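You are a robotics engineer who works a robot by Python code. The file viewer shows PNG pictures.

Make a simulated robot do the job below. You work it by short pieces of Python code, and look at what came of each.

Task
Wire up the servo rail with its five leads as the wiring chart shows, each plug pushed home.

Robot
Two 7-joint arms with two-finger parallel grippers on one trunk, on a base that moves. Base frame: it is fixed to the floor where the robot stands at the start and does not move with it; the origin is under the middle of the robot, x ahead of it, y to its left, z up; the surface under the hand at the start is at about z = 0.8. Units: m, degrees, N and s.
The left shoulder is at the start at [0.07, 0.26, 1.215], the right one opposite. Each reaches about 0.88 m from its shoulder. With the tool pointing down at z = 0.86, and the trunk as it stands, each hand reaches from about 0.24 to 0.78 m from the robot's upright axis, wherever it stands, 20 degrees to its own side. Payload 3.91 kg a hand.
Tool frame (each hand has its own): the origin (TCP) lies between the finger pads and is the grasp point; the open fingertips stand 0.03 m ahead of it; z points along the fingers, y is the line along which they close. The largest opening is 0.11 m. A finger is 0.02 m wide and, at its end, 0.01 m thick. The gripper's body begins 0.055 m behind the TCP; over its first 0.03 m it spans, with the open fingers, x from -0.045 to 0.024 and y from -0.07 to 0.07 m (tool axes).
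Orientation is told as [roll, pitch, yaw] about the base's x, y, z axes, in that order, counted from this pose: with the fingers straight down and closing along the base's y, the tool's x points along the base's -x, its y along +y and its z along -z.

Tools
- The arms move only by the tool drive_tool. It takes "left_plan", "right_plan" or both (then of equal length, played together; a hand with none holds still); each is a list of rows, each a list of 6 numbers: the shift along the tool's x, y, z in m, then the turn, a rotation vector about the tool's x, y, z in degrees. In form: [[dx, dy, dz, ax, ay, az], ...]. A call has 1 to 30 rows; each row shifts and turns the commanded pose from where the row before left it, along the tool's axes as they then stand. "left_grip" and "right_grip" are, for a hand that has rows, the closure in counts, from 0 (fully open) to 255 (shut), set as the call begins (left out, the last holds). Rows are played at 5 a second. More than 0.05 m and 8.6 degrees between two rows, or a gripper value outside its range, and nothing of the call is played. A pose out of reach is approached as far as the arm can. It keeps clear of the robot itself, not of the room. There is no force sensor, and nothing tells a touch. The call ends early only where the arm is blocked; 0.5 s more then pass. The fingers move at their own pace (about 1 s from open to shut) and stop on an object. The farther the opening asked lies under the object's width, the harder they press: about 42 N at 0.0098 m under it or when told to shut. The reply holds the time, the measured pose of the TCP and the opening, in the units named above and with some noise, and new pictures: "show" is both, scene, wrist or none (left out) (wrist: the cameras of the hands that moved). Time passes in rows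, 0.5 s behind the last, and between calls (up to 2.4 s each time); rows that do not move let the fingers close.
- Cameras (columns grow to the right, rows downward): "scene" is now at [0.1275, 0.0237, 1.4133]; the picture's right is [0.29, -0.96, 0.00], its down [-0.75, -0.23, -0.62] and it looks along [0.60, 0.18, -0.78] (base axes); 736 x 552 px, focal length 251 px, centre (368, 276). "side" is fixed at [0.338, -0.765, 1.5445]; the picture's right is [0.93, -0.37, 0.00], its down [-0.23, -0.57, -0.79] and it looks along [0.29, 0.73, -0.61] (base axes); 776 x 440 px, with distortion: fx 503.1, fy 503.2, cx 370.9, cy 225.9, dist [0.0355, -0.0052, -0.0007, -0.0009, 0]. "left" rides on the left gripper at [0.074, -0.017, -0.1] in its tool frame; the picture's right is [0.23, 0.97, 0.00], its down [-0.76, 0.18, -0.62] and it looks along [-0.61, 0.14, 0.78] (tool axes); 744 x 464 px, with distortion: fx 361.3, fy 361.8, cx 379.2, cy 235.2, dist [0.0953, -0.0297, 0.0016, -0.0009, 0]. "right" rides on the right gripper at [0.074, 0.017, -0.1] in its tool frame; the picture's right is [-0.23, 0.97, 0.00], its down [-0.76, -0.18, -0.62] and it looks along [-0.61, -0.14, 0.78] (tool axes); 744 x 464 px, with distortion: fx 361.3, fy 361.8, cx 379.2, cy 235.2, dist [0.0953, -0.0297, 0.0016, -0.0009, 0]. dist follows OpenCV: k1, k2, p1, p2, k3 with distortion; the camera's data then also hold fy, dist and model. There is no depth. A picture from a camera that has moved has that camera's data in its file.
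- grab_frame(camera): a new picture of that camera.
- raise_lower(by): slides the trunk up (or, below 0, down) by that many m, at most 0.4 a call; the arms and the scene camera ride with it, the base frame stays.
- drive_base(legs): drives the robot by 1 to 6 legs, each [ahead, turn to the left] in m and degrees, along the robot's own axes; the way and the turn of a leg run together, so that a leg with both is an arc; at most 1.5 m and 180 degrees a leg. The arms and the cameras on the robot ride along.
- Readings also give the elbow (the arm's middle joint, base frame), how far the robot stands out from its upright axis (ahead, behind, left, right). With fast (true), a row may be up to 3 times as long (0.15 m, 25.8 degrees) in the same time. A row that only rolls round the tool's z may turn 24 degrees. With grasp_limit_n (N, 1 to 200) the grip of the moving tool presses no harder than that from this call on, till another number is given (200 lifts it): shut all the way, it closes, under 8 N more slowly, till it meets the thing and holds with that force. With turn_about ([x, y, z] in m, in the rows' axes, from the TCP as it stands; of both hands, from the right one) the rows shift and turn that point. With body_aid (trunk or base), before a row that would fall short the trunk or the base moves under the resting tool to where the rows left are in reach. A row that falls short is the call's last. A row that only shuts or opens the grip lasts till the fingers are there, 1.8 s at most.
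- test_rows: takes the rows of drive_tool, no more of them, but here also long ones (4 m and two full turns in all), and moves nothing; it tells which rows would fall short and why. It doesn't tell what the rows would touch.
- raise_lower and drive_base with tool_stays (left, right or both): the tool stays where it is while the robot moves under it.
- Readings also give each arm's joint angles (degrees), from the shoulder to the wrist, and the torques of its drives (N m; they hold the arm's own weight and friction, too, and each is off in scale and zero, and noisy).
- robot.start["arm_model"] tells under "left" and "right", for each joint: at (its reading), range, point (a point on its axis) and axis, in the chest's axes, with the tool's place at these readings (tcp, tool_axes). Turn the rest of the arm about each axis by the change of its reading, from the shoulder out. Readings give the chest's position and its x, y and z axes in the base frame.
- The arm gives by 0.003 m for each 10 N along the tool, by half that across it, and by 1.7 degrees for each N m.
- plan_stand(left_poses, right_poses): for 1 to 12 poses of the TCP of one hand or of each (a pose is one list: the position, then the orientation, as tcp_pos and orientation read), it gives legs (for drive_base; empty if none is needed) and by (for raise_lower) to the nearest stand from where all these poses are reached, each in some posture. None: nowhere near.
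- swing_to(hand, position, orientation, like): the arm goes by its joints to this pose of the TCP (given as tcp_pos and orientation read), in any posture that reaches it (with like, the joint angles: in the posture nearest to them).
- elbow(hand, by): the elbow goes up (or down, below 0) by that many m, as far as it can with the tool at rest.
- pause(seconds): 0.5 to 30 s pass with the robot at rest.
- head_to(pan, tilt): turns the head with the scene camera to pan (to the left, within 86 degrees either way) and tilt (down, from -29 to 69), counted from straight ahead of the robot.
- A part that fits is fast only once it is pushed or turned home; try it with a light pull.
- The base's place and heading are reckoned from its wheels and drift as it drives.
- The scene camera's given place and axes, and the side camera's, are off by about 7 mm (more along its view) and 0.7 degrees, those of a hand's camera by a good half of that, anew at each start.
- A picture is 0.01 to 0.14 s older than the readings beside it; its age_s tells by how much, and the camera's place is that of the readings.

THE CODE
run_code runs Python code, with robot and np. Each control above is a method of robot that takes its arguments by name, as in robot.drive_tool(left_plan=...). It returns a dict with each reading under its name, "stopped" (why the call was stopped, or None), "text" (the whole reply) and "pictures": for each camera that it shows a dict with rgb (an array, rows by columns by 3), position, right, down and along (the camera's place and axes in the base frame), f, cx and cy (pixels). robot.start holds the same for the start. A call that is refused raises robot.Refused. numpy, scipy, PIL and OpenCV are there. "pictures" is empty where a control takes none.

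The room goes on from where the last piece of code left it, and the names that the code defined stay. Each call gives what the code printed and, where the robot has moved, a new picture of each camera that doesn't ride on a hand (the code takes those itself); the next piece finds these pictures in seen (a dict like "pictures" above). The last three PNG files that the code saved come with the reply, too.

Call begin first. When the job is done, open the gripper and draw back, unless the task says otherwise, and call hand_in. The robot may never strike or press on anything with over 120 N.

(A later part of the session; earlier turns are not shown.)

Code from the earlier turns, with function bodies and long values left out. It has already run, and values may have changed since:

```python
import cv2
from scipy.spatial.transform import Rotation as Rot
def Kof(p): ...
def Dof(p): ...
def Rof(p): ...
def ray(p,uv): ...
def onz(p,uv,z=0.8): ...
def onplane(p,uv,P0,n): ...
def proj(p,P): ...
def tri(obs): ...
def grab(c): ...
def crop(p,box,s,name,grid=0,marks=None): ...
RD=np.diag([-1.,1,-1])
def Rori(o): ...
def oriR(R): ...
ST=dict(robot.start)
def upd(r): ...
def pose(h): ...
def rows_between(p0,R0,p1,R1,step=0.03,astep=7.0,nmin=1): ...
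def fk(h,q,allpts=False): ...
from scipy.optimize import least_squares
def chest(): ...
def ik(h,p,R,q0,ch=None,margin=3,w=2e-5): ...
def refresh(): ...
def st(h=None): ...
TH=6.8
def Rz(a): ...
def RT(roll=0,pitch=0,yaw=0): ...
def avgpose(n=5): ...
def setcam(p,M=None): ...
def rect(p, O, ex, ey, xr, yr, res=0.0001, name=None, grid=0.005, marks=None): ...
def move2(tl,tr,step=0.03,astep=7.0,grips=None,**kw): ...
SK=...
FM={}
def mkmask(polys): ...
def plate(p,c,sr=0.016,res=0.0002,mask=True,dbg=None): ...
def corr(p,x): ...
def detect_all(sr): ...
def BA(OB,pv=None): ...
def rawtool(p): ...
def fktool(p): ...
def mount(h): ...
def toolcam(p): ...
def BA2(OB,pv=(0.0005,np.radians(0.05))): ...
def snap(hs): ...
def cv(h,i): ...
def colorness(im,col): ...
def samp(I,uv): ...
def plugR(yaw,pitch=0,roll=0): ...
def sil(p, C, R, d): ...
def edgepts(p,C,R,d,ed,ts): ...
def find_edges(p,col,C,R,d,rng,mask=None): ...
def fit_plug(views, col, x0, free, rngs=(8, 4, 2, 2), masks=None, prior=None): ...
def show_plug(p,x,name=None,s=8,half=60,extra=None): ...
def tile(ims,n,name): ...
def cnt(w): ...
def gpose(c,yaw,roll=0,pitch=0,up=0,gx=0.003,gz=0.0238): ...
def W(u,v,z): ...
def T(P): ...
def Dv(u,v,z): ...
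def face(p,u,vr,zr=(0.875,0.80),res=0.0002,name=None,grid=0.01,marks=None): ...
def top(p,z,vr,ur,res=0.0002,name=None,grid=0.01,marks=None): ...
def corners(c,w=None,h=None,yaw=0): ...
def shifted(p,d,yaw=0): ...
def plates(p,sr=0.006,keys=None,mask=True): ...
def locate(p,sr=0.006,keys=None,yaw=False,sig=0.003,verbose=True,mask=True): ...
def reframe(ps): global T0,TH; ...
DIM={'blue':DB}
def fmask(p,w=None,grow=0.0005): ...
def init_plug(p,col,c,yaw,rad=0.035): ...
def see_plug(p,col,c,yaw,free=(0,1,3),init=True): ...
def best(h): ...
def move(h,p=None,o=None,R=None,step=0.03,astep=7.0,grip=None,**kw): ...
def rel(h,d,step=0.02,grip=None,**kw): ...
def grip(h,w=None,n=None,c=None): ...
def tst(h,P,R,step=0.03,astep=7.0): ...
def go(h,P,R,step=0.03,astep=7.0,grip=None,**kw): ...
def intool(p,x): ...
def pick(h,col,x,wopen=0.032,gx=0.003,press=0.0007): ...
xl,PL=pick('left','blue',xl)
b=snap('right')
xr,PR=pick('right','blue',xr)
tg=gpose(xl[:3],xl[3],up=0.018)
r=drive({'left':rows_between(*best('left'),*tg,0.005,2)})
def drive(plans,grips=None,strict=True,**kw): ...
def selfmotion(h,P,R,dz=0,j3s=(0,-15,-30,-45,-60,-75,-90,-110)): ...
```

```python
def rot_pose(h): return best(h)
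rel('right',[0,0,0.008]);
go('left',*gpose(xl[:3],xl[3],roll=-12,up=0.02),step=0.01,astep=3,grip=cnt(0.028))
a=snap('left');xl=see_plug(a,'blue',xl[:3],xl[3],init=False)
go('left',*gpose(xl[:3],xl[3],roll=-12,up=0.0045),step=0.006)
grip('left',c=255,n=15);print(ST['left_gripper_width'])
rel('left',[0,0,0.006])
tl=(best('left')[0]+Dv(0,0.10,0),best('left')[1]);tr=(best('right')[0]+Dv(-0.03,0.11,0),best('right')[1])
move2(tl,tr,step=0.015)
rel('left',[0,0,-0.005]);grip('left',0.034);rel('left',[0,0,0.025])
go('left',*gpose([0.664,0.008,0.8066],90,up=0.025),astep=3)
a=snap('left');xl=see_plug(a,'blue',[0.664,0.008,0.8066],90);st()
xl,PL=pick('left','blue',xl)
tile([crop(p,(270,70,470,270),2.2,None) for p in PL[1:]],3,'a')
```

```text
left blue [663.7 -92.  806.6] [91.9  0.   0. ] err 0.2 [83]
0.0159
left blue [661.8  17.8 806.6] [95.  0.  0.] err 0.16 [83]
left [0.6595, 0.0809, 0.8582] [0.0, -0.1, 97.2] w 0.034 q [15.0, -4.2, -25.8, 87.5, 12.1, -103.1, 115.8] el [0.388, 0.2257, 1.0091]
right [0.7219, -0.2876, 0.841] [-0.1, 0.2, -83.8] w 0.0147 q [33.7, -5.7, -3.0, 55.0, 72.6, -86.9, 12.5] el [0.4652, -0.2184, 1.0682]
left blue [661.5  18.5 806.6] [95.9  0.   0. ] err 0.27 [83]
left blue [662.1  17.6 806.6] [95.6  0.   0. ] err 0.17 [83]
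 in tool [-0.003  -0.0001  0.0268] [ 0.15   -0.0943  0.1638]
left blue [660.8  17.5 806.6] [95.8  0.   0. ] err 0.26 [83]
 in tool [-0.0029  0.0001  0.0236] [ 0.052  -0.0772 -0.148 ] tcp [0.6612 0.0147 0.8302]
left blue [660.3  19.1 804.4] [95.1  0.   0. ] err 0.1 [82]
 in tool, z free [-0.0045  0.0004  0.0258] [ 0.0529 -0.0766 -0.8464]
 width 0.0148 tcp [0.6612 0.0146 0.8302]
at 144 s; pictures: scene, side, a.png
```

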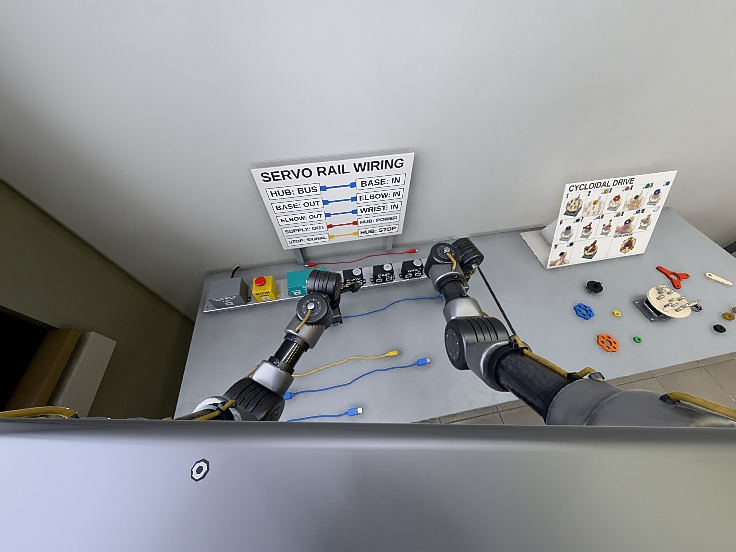

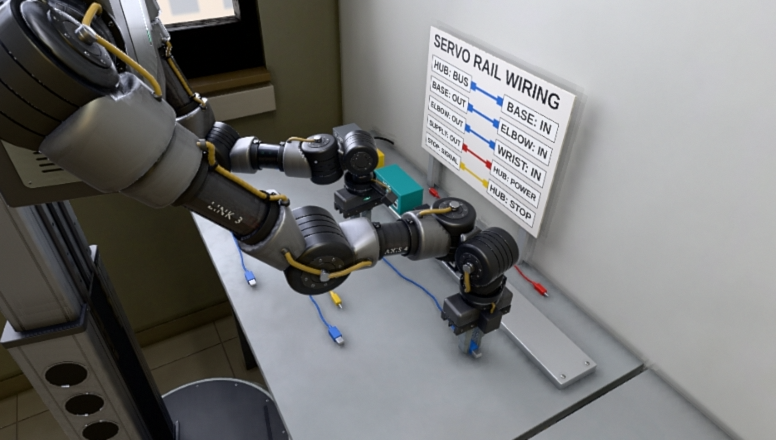

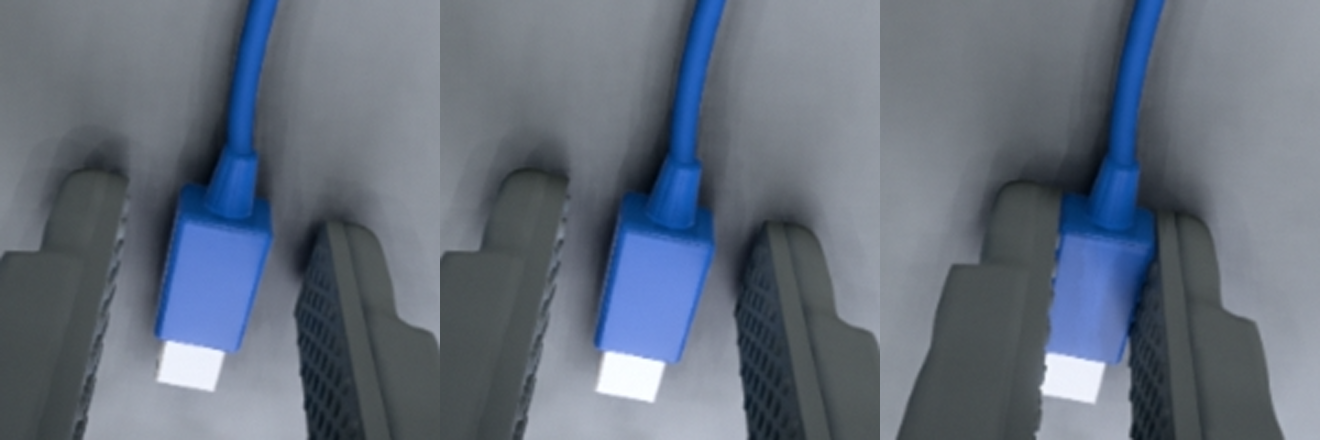

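```python
IH={'left':np.array([-0.0029,0,0.0238]),'right':np.array([-0.0024,0,0.0238])}
def hp(h,c,yaw=0,pitch=0,roll=0):
    R=plugR(yaw,pitch,roll)@RD;return W(*c)-R@IH[h],R
move2(hp('left',[0.66,0.02,0.84],90),hp('right',[0.68,-0.33,0.84],-90),step=0.015)
move2(hp('left',[0.68,0.035,0.845],45),hp('right',[0.68,-0.28,0.845],-45),step=0.015,astep=5)
move2(hp('left',[0.715,0.038,0.8368],0),hp('right',[0.70,-0.23,0.84],0),step=0.015,astep=5)
a,b=snap(['left','right']);st()
tile([a['rgb'],b['rgb']],2,'a')
```

```text
left [0.7055, 0.1189, 0.8605] [0.0, -0.2, 6.7] w 0.0148 q [18.9, -6.9, -7.0, 81.6, -21.4, -101.9, 40.9] el [0.4172, 0.2133, 1.0215]
right [0.72, -0.1483, 0.8642] [0.2, -0.1, 6.5] w 0.0147 q [26.5, -6.2, -23.1, 70.9, 34.2, -99.1, -21.4] el [0.4235, -0.2036, 1.043]
at 151 s; pictures: scene, side, a.png
```

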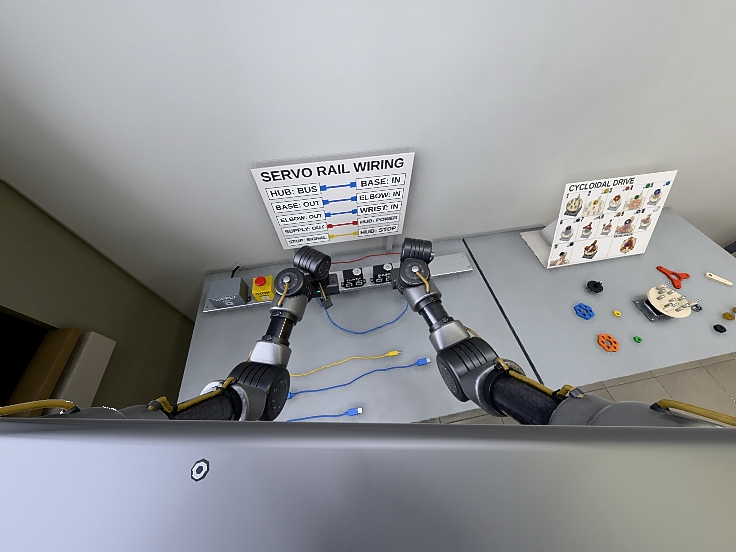

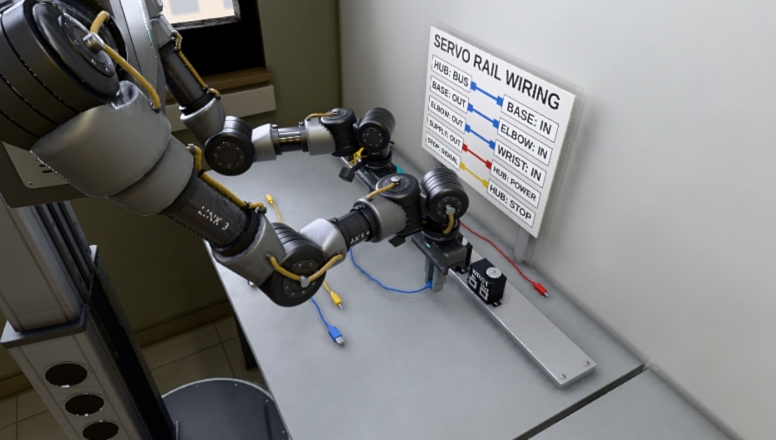

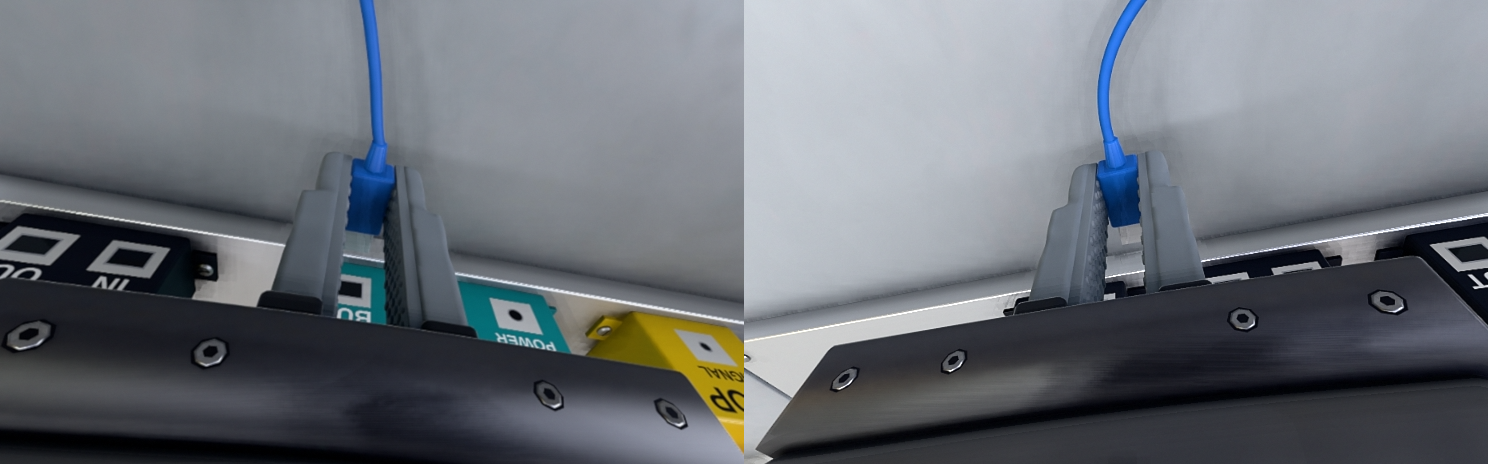

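```python
_snap0=snap
def snap(hs):
    o=_snap0(hs)
    for p in ([o] if isinstance(hs,str) else o): FM[p['hand']]=fmask(p)
    return o
TIP={'blue':(0.012,0.012,0.008)}
def plug_from_tool(q,col):
    h=q['hand'];P,R=q['tool'];e=Rot.from_matrix(Rz(TH).T@R@RD.T).as_euler('xyz',degrees=True)
    return np.r_[T(P+R@IH[h]),e[2],e[1],e[0],DIM[col]]
def tip_of(x,col): return T(W(*x[:3])+plugR(*x[3:6])[:,0]*(0.025/2+TIP[col][0] if col=='blue' else x[6]/2+TIP[col][0]))
def inhand(p,col,free=(0,1,4)):
    x0=plug_from_tool(p,col);x,e,n=fit_plug([p],col,x0,free,masks=[fmask(p)],rngs=(4,2,2));C,A=intool(p,x);print(' in hand',(C*1000).round(2),A.round(1),round(e,2),n);return x
def overlay(q,col,key,s=8,half=55,x=None):
    x=plug_from_tool(q,col) if x is None else x;C=W(*x[:3]);R=plugR(*x[3:6]);c=proj(q,C+R[:,0]*0.012);x0=int(c[0]-half);y0=int(c[1]-half)
    im=crop(q,(x0,y0,x0+2*half,y0+2*half),s,None)
    def poly(P,colr): cv2.polylines(im,[((proj(q,P)-[x0-.5,y0-.5])*s).round().astype(np.int32)],True,colr,1,cv2.LINE_AA)
    L,Wd,H=np.array(x[6:])-0.0003;tl,tw,th=TIP[col]
    poly([C+R@[a*L/2,b*Wd/2,H/2] for a,b in((1,1),(1,-1),(-1,-1),(-1,1))],(0,255,0))
    poly([C+R@[L/2+a*tl,b*tw/2,th/2] for a,b in((1,1),(1,-1),(0,-1),(0,1))],(255,0,255))
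    if key: poly(corners(SK[key]),(255,255,0));poly(corners(SK[key],tw,th),(255,128,0))
    return im
a,b=snap(['left','right'])
for p in(PL[3],a,PR[3],b): inhand(p,'blue');inhand(p,'blue',(0,1))
q=locate(a);x=plug_from_tool(q,'blue');print(x,(tip_of(x,'blue')-SK['BUS'])*1000)
tile([overlay(q,'blue','BUS',6,70),overlay(b,'blue',None,6,70)],2,'a')
```

```text
in hand [-3.26 -0.74 23.8 ] [0.  0.5 0. ] 0.12 [15]
 in hand [-3.24 -0.59 23.8 ] [-0.  0. -0.] 0.14 [15]
 in hand [-3.13  9.62 23.8 ] [-0.  -0.9  0. ] 0.04 [15]
 in hand [-3.18  7.71 23.8 ] [0. 0. 0.] 0.03 [14]
 in hand [-2.37  0.67 23.8 ] [0.  1.4 0. ] 0.07 [11]
 in hand [-2.26 -4.12 23.8 ] [-0.  0.  0.] 0.05 [9]
 in hand [-2.4  -2.66 23.79] [-0.   0.9 -0. ] 0.04 [13]
 in hand [-2.36 -6.   23.77] [0. 0. 0.] 0.03 [12]
left shift(uvz mm) [-0.47  0.76  0.26] yaw -0.05 {'SIG': 0.12, 'POW': 0.15, 'EIN': 0.24}
[ 0.7164  0.0365  0.8365 -0.0924 -0.1287  0.0031  0.0253  0.0155  0.0123] [-26.4779  -1.4847  -0.1609]
at 151 s; pictures: scene, side, a.png
```

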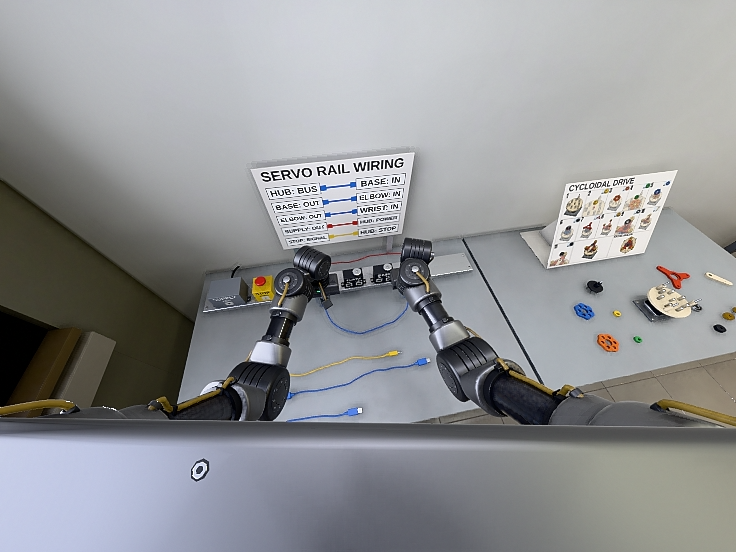

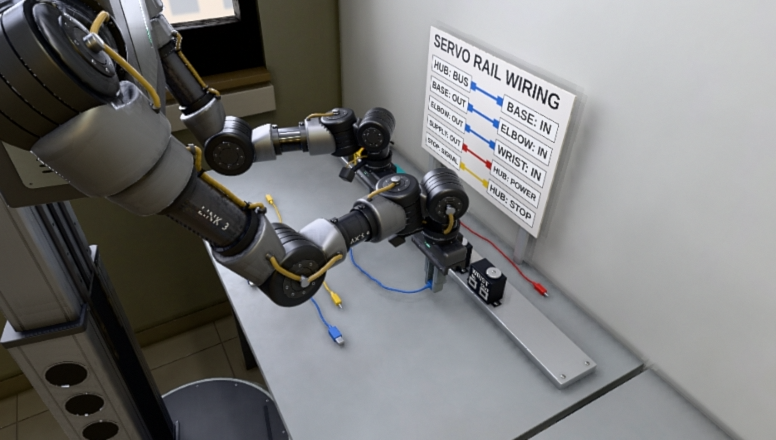

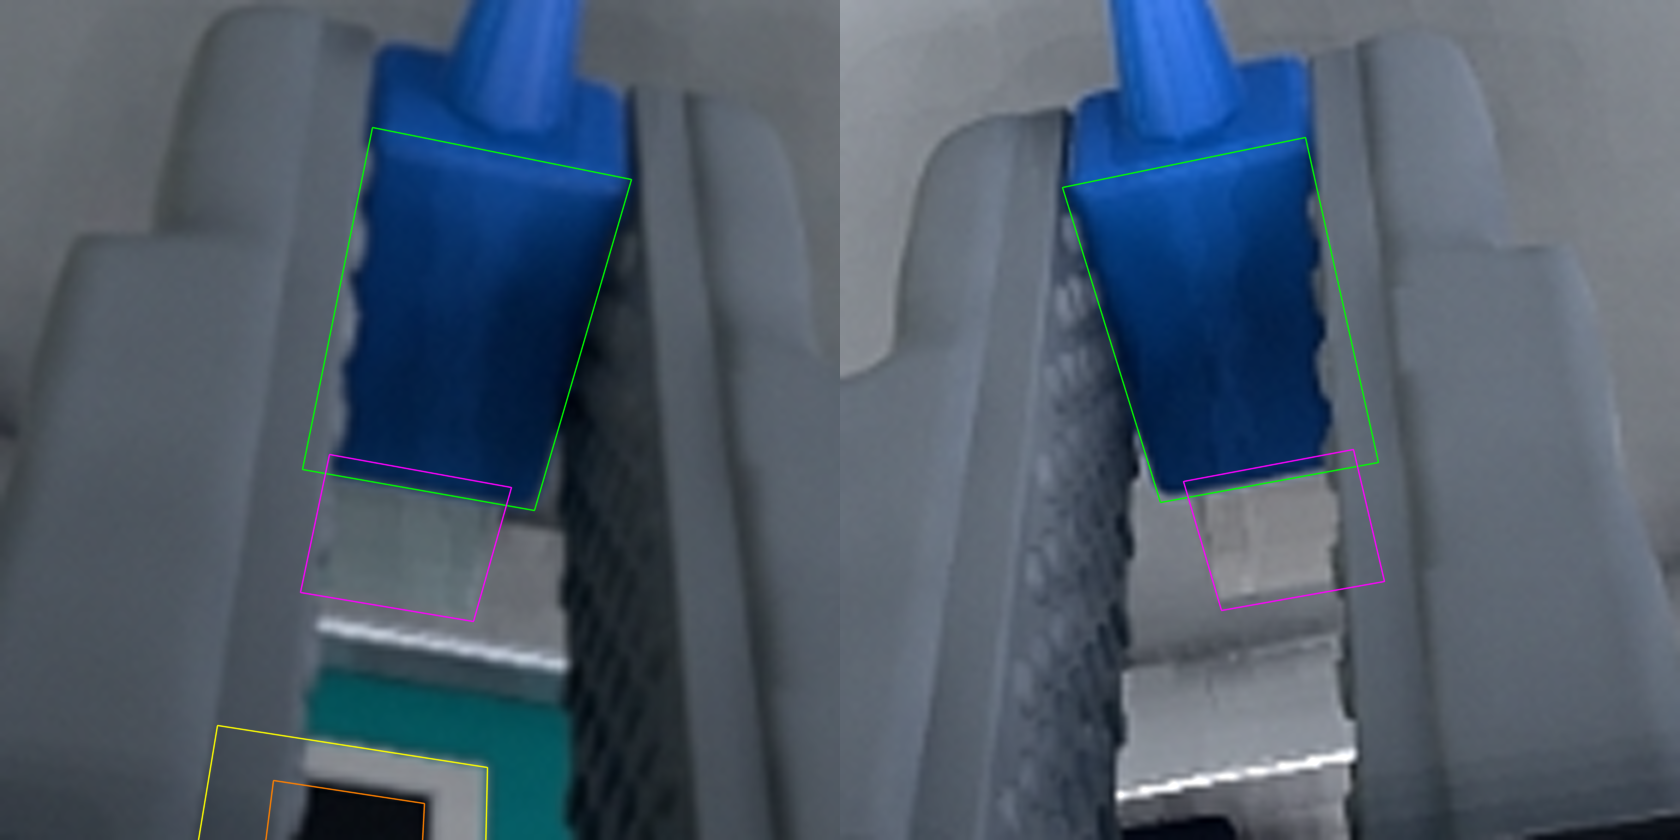

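```python
IH['left'][0]=-0.0032;IH['right'][0]=-0.0023
def nudge(h,d,rv=(0,0,0),step=0.004,hold=0,**kw):
    # d: shift in table axes (m); rv: turn in table axes (deg) about the plug
    P,R=best(h);R1=Rot.from_rotvec(Dv(*np.radians(rv))).as_matrix()@R
    P1=P+Dv(*d)+R@IH[h]-R1@IH[h]
    return drive({h:rows_between(P,R,P1,R1,step,2)+[[0]*6]*hold},**kw)
def look(h,col,key,verbose=True,keys=None):
    p=snap(h);q=locate(p,verbose=False,keys=keys)
    if q is None: raise RuntimeError('no plates')
    x=plug_from_tool(q,col);e=(tip_of(x,col)-SK[key])*1000
    if verbose: print(key,'tip',e.round(2),'ypr',x[3:6].round(2),'w',p['w'],'shift',(Rz(TH).T@q['d']*1000).round(1),q['res'])
    return q,x,e
def align(h,col,key,gap=3.0,tol=0.25,n=6,off=(0,0),keys=None):
    for i in range(n):
        q,x,e=look(h,col,key,keys=keys);d=np.array([-gap-e[0],off[0]-e[1],off[1]-e[2]])
        if np.abs(d[1:]).max()<tol and abs(d[0])<1 and np.abs(x[3:6]).max()<0.5: break
        if i==n-1: break
        rv=-np.array([x[5],x[4],x[3]]);rv[np.abs(rv)<0.25]=0
        nudge(h,d/1000,rv,step=0.008)
    return q,x,e
q,x,e=align('left','blue','BUS')
tile([overlay(q,'blue','BUS',6,70),crop(q,(300,140,440,340),4.2,None)],2,'a')
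```

```text
BUS tip [-26.21  -1.5   -0.17] ypr [-0.09 -0.13  0.  ] w 0.0148 shift [-0.4  0.7  0.2] {'SIG': 0.13, 'POW': 0.16, 'EIN': 0.23}
BUS tip [-3.11 -0.53  0.12] ypr [-0.03 -0.23 -0.04] w 0.0148 shift [-0.3  0.4 -0.1] {'POW': 0.13, 'EIN': 0.26}
BUS tip [-3.81  0.46 -1.  ] ypr [ 0.03 -0.15  0.05] w 0.0148 shift [ 0.  -0.5  0.2] {'POW': 0.13, 'EIN': 0.2}
BUS tip [-2.71  0.33  0.77] ypr [-0.01 -0.14 -0.  ] w 0.0148 shift [-0.6 -0.3  0.4] {'POW': 0.15, 'EIN': 0.22}
BUS tip [-3.49  0.54 -0.45] ypr [-0.05 -0.18 -0.05] w 0.0148 shift [-0.8 -0.   0.7] {'POW': 0.19, 'EIN': 0.27}
BUS tip [-2.41  0.29  0.33] ypr [-0.02 -0.3  -0.06] w 0.0148 shift [-0.3 -0.2  0.7] {'POW': 0.16, 'EIN': 0.23}
at 157 s; pictures: scene, side, a.png
```

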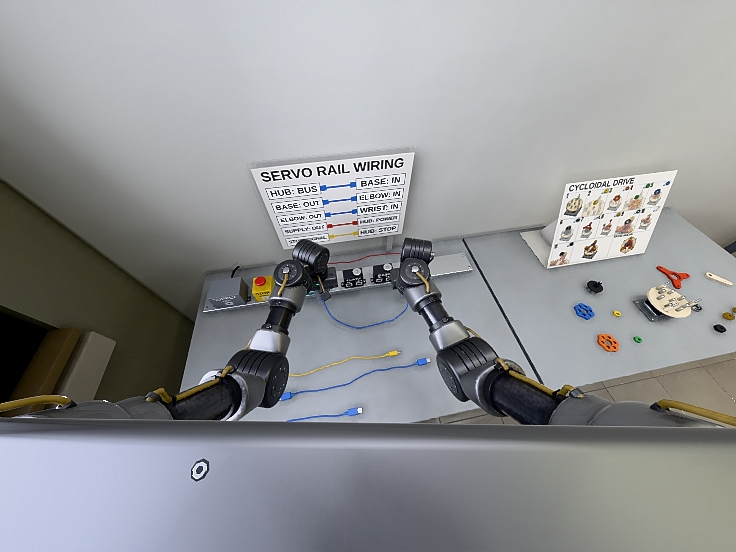

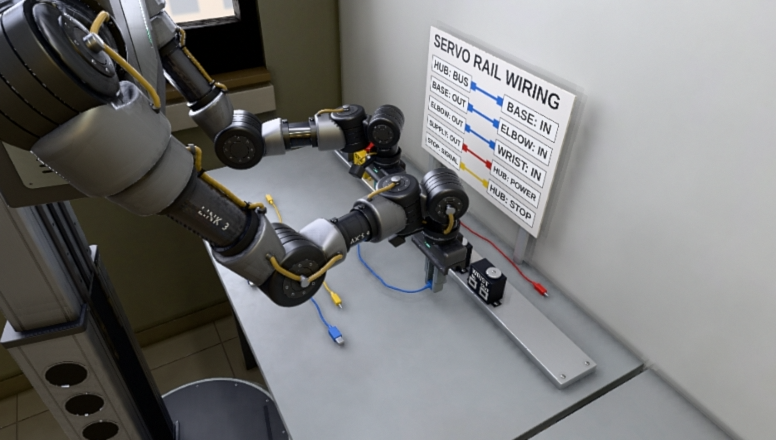

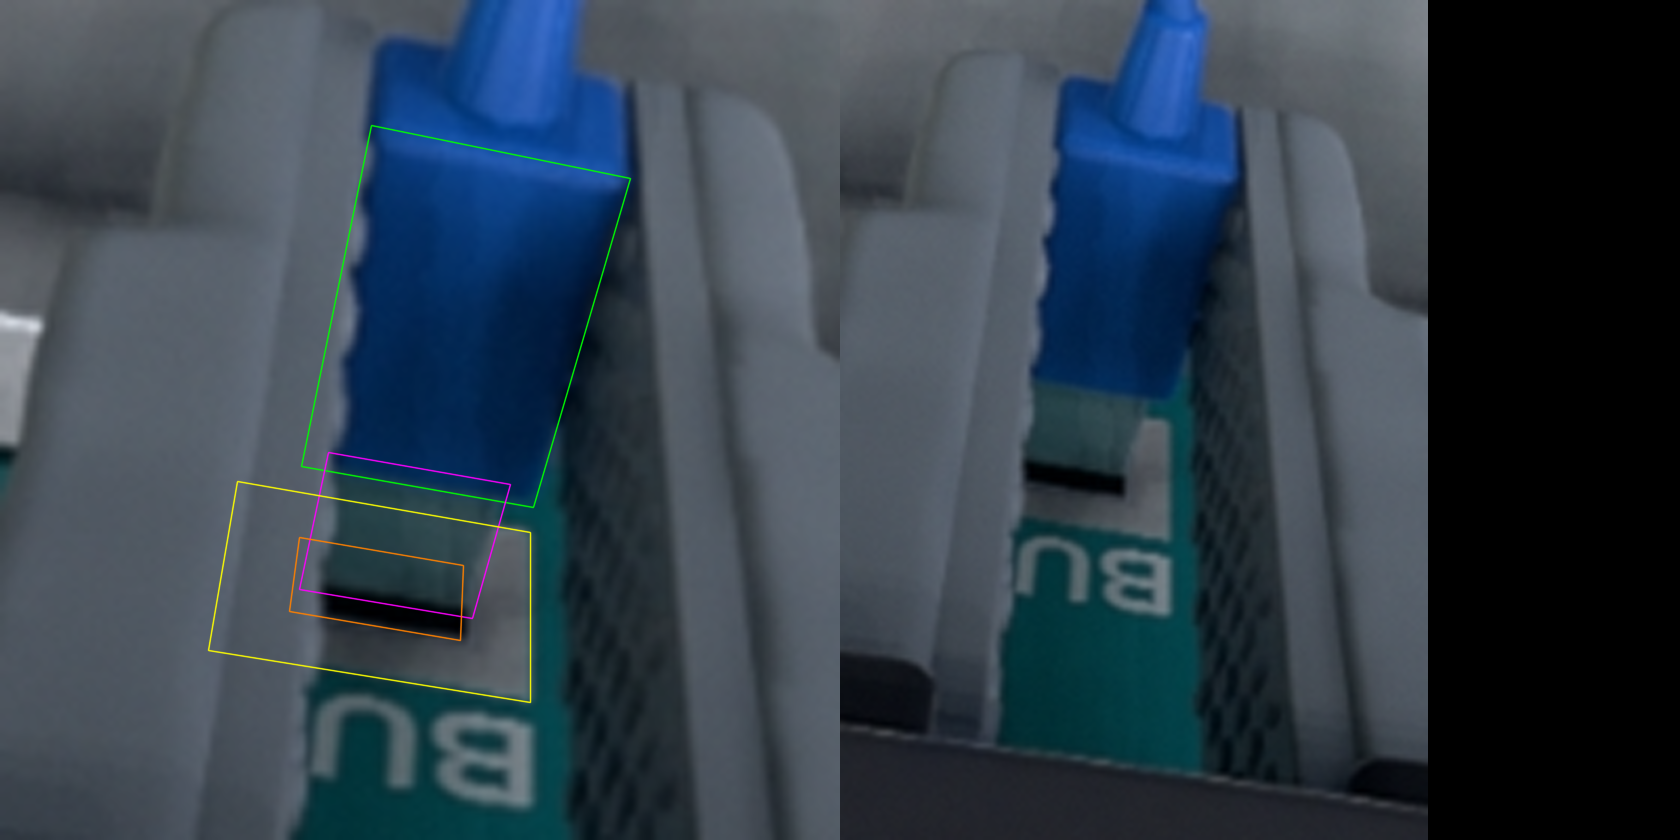

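```python
def jac(h):
    q=np.array(ST[h+'_joint angles']);c,C=chest();J=[]
    for i in range(7):
        d=np.zeros(7);d[i]=0.1;J.append(Rz(TH).T@C@(fk(h,q+d)[0]-fk(h,q-d)[0])/np.radians(0.2))
    return np.array(J)
def tq(h): return np.array(ST[h+'_joint torques'])
def force(h,t0): return np.linalg.lstsq(jac(h),tq(h)-t0,rcond=None)[0]
t0=tq('left');ims=[]
for d in(0.002,0.002,0.003):
    nudge('left',[d,0,0],step=0.001);q,x,e=look('left','blue','BUS');print('  F',force('left',t0).round(1));ims.append(overlay(q,'blue','BUS',4,60))
tile(ims,3,'a')
```

```text
BUS tip [-0.35 -0.31 -0.12] ypr [ 0.   -0.14  0.02] w 0.0148 shift [-0.  -1.6 -0. ] {'POW': 0.14, 'EIN': 0.23}
  F [ 0.2 -0.1  0.4]
BUS tip [ 0.56 -0.45  0.47] ypr [ 0.04 -0.23  0.04] w 0.0148 shift [-0.8 -0.7  0.7] {'POW': 0.16, 'EIN': 0.27}
  F [ 3.2 -1.  -3.9]
BUS tip [ 2.22 -0.02  0.47] ypr [-0.11 -0.11 -0.06] w 0.0148 shift [-0.5 -0.2 -0.5] {'POW': 0.14, 'EIN': 0.25}
  F [ 4.   0.8 -1.6]
at 161 s; pictures: scene, side, a.png
```

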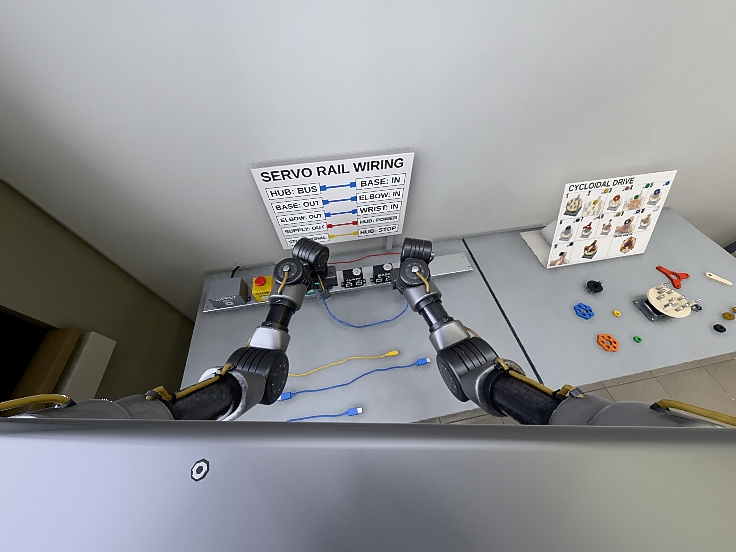

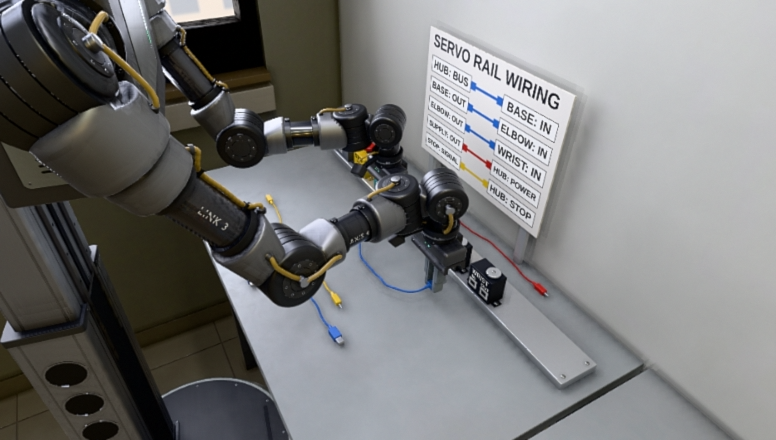

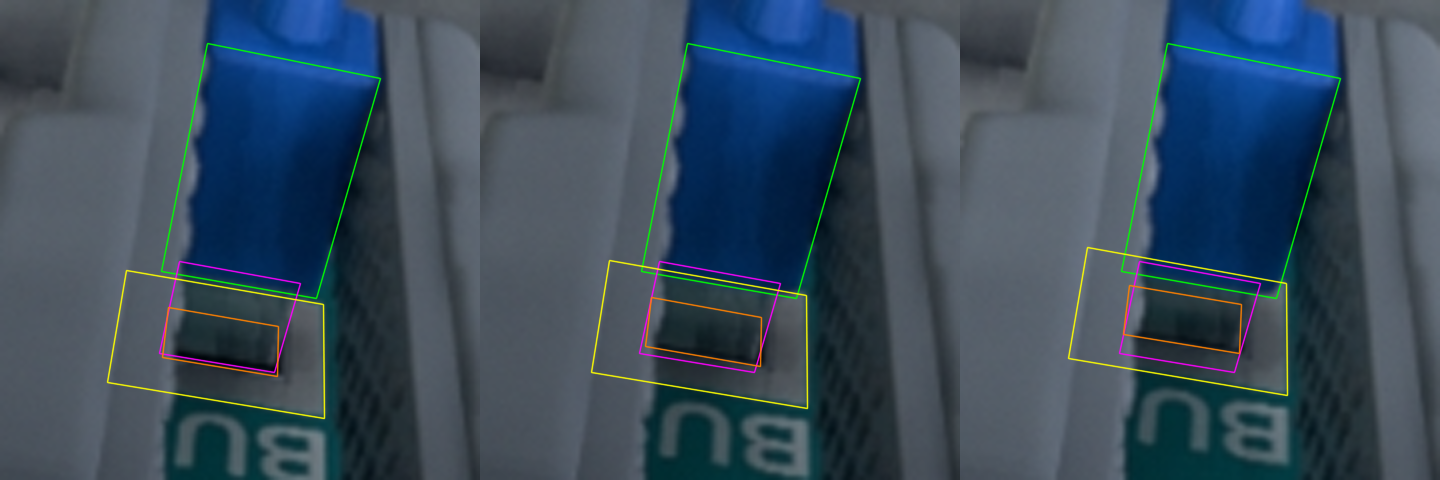

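```python
ims=[]
for d in(0.003,0.003,0.003):
    nudge('left',[d,0,0],step=0.001);q,x,e=look('left','blue','BUS');F=force('left',t0);print('  F',F.round(1));inhand(q,'blue',(0,));ims.append(overlay(q,'blue','BUS',4,60))
    if F[0]>25: break
tile(ims,3,'a')
```

```text
BUS tip [ 4.95 -0.13  0.52] ypr [ 0.   -0.09  0.05] w 0.0148 shift [-0.8 -0.3  0.7] {'POW': 0.15, 'EIN': 0.27}
  F [ 4.2 -0.4 -1.6]
 in hand [-3.3 -0.  23.8] [0. 0. 0.] 0.06 [15]
BUS tip [ 5.88 -0.22  0.5 ] ypr [0.03 0.18 0.11] w 0.0148 shift [-0.5 -0.5  0.3] {'POW': 0.18, 'EIN': 0.26}
  F [10.3 -1.8 -4.6]
 in hand [-3.3 -0.  23.8] [0. 0. 0.] 0.1 [15]
BUS tip [ 9.72 -0.19  0.51] ypr [-0.06  0.29  0.08] w 0.0148 shift [-0.9  0.1 -0.2] {'POW': 0.15, 'EIN': 0.26}
  F [10.1 -0.2 -2.1]
 in hand [-3.3  0.  23.8] [0. 0. 0.] 0.22 [13]
at 166 s; pictures: scene, side, a.png
```

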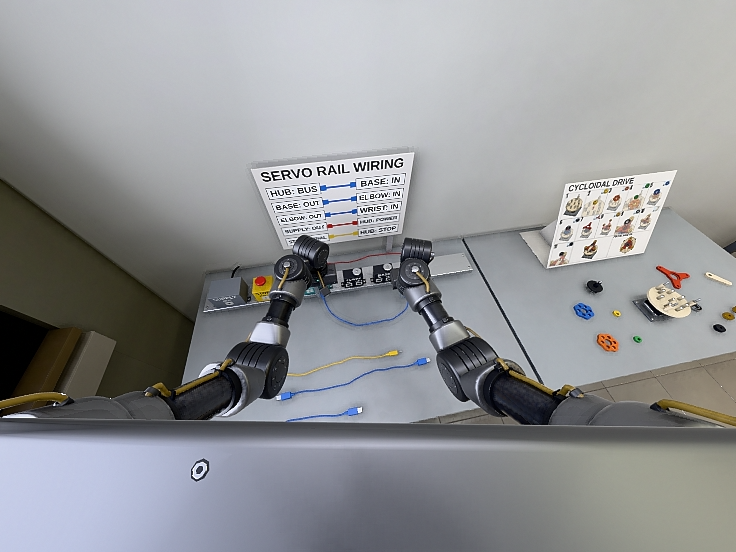

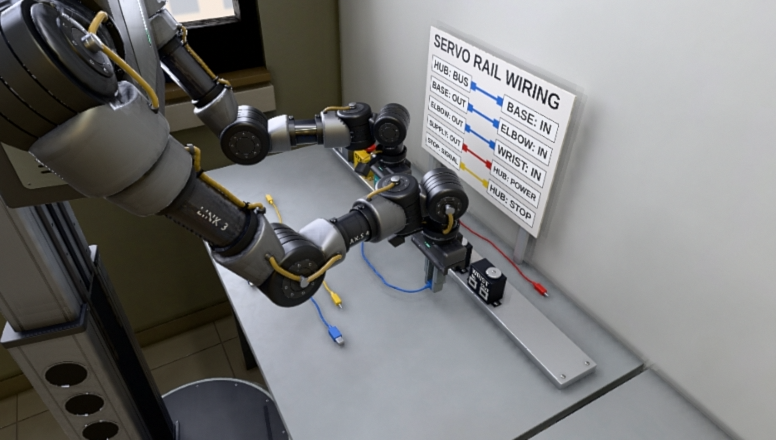

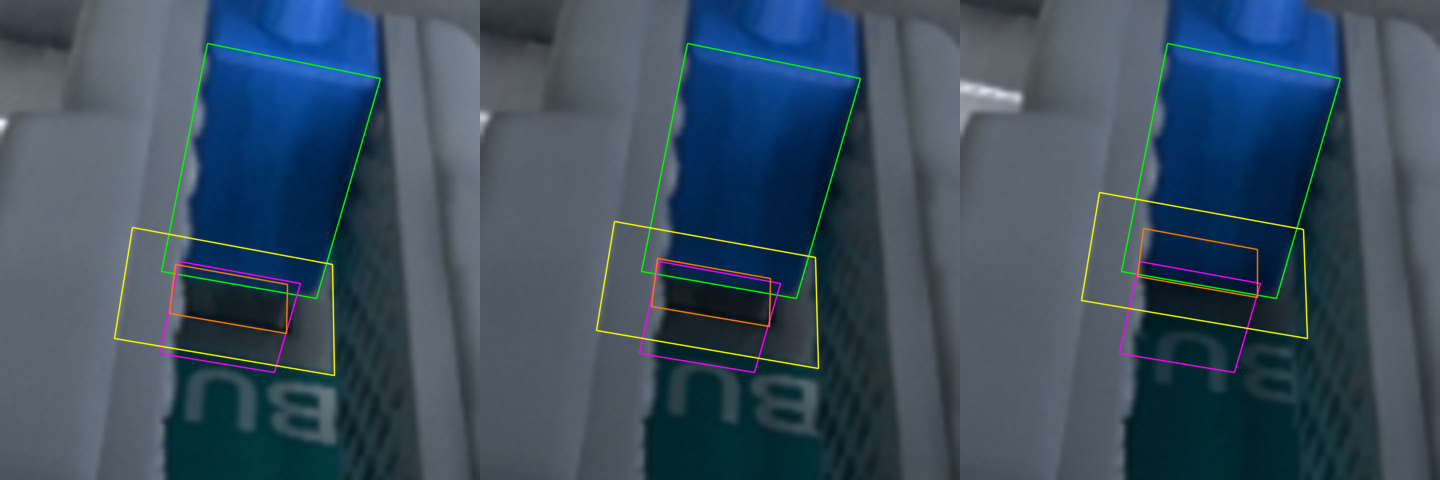

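```python
ims=[]
for d in(0.002,0.002,0.002,0.0015):
    nudge('left',[d,0,0],step=0.001);q,x,e=look('left','blue','BUS');F=force('left',t0);print('  F',F.round(1));inhand(q,'blue',(0,));ims.append(overlay(q,'blue','BUS',4,60))
    if F[0]>24: break
tile(ims,4,'a')
```

```text
BUS tip [11.12 -0.17  0.49] ypr [-0.06  0.45  0.07] w 0.0148 shift [ 0.3  0.1 -0. ] {'POW': 0.17, 'EIN': 0.3}
  F [11.3 -0.1 -0.3]
 in hand [-3.31  0.   23.8 ] [-0.  0.  0.] 0.16 [6]
BUS tip [11.16 -0.26  0.51] ypr [0.   0.62 0.22] w 0.0148 shift [-1.1  0.1  0.1] {'POW': 0.11, 'EIN': 0.22}
  F [18.3 -1.1 -1. ]
 in hand [-3.26  0.   23.8 ] [0. 0. 0.] 0.13 [4]
BUS tip [11.2  -0.3   0.47] ypr [0.04 0.8  0.32] w 0.0148 shift [-0.7  0.1  0.5] {'POW': 0.11, 'EIN': 0.23}
  F [22.8 -2.1 -2.7]
 in hand [-3.27 -0.   23.8 ] [0. 0. 0.] 0.19 [5]
BUS tip [11.22 -0.24  0.45] ypr [0.01 0.93 0.32] w 0.0148 shift [-0.4 -0.1  0.7] {'POW': 0.12, 'EIN': 0.26}
  F [25.8 -2.5 -3.6]
 in hand [-3.29 -0.   23.8 ] [-0.  0.  0.] 0.2 [6]
at 170 s; pictures: scene, side, a.png
```

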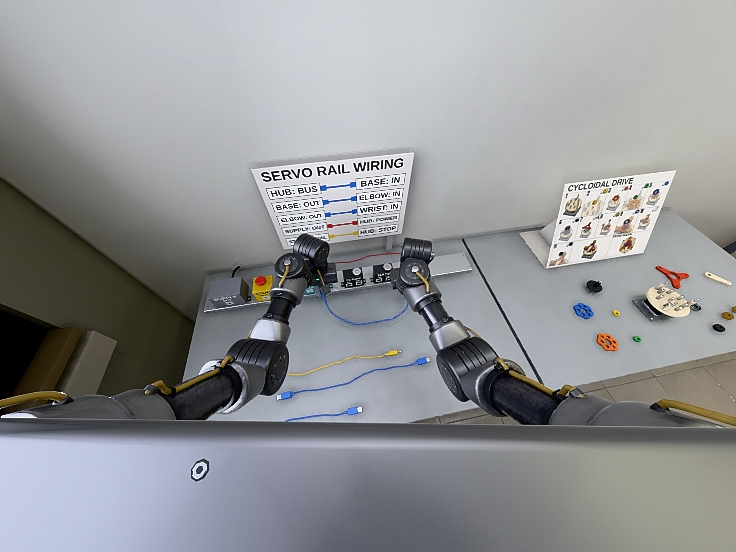

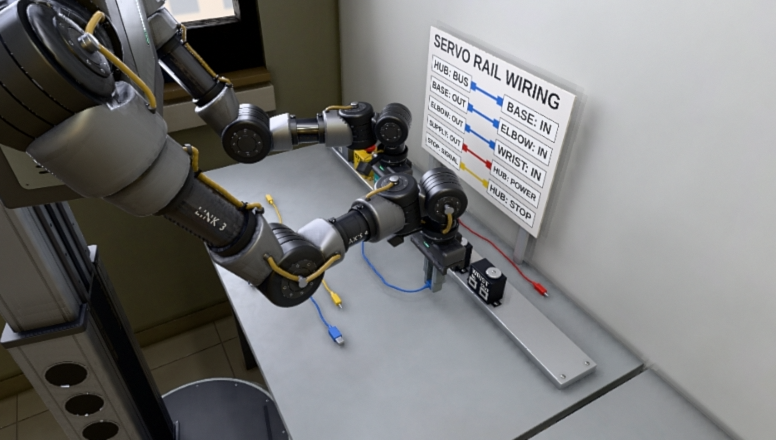

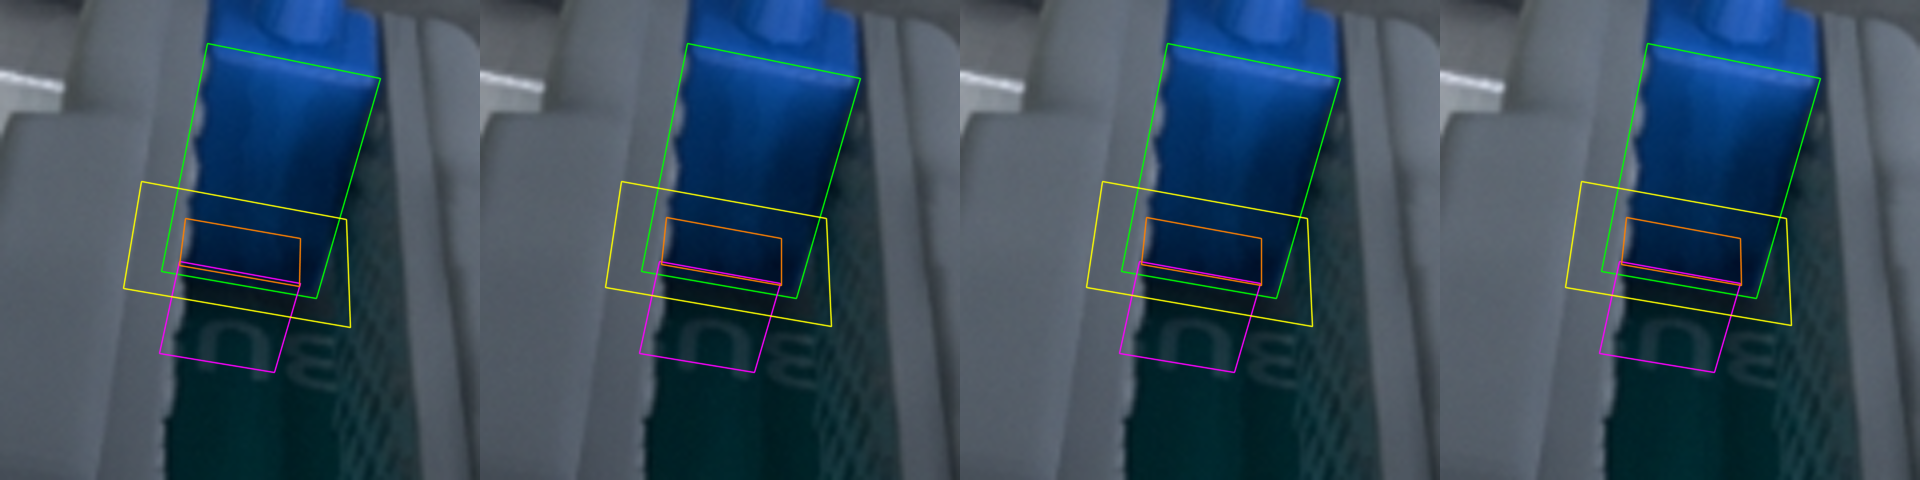

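```python
for d in(-0.005,-0.002,-0.0015,-0.001,-0.001):
    nudge('left',[d,0,0],step=0.002);q,x,e=look('left','blue','BUS');F=force('left',t0);print('  F',F.round(1))
    if F[0]<-4.5 or e[0]<10.5: break
```

```text
BUS tip [11.21 -0.21  0.5 ] ypr [-0.03  0.46  0.13] w 0.0148 shift [-0.4 -0.4  0.2] {'POW': 0.14, 'EIN': 0.27}
  F [15.2 -0.4 -1.4]
BUS tip [11.19 -0.24  0.5 ] ypr [0.05 0.31 0.15] w 0.0148 shift [-0.6 -0.3  0. ] {'POW': 0.14, 'EIN': 0.26}
  F [ 9.1 -0.8 -1.5]
BUS tip [11.17 -0.18  0.53] ypr [0.01 0.03 0.03] w 0.0148 shift [-0.3  0.3  1. ] {'POW': 0.16, 'EIN': 0.29}
  F [ 4.  -0.7 -0.1]
BUS tip [11.16 -0.2   0.52] ypr [ 0.04 -0.02  0.01] w 0.0148 shift [-0.8 -0.4  0.8] {'POW': 0.15, 'EIN': 0.27}
  F [1.4 0.  0.6]
BUS tip [11.14 -0.21  0.53] ypr [ 0.04 -0.14 -0.03] w 0.0148 shift [-0.7 -0.4  0.8] {'POW': 0.16, 'EIN': 0.28}
  F [-2.6  1.2 -0.3]
at 175 s; pictures: scene, side
```

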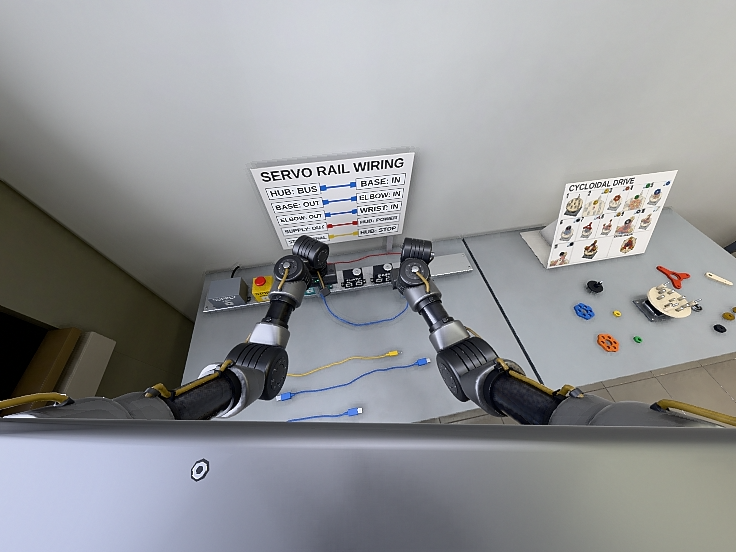

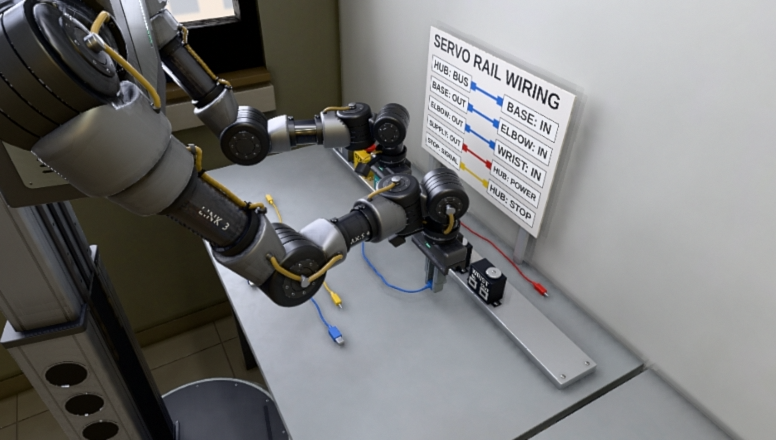

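```python
for d in(-0.001,0.003):
    nudge('left',[d,0,0],step=0.002);q,x,e=look('left','blue','BUS');F=force('left',t0);print('  F',F.round(1))
assert e[0]>10.9
grip('left',0.024);a=snap('left');qa=locate(a);xs=see_plug(qa,'blue',x[:3],0,init=False,free=(0,1));print((tip_of(xs,'blue')-SK['BUS'])*1000)
rel('left',[-0.004,0,0.025],step=0.01);rel('left',[-0.02,0,0.01])
go('left',W(0.725,0.075,0.90),RT(0,-5,-35),grip=0)
b=snap('left');qb=locate(b)
tile([overlay(qa,'blue','BUS',5,70),crop(qb,(200,80,540,340),2.7,None)],2,'a')
```

```text
BUS tip [11.08 -0.22  0.57] ypr [ 0.13 -0.43  0.03] w 0.0148 shift [-0.5  0.3 -0. ] {'POW': 0.15, 'EIN': 0.25}
  F [-4.3 -1.  -1.1]
BUS tip [11.09 -0.14  0.52] ypr [ 0.01 -0.06 -0.01] w 0.0148 shift [-0.8  0.1  0.1] {'POW': 0.18, 'EIN': 0.29}
  F [ 4.3 -1.1 -0.9]
left shift(uvz mm) [-0.03 -0.55  0.64] yaw 0.16 {'POW': 0.12, 'EIN': 0.19}
left blue [754.   37.6 837.3] [0. 0. 0.] err 0.24 [68]
[11.1328 -0.4022  0.5   ]
left shift(uvz mm) [ 0.57 -0.42 -1.24] yaw 0.0 {'HST': 0.07}
at 185 s; pictures: scene, side, a.png
```

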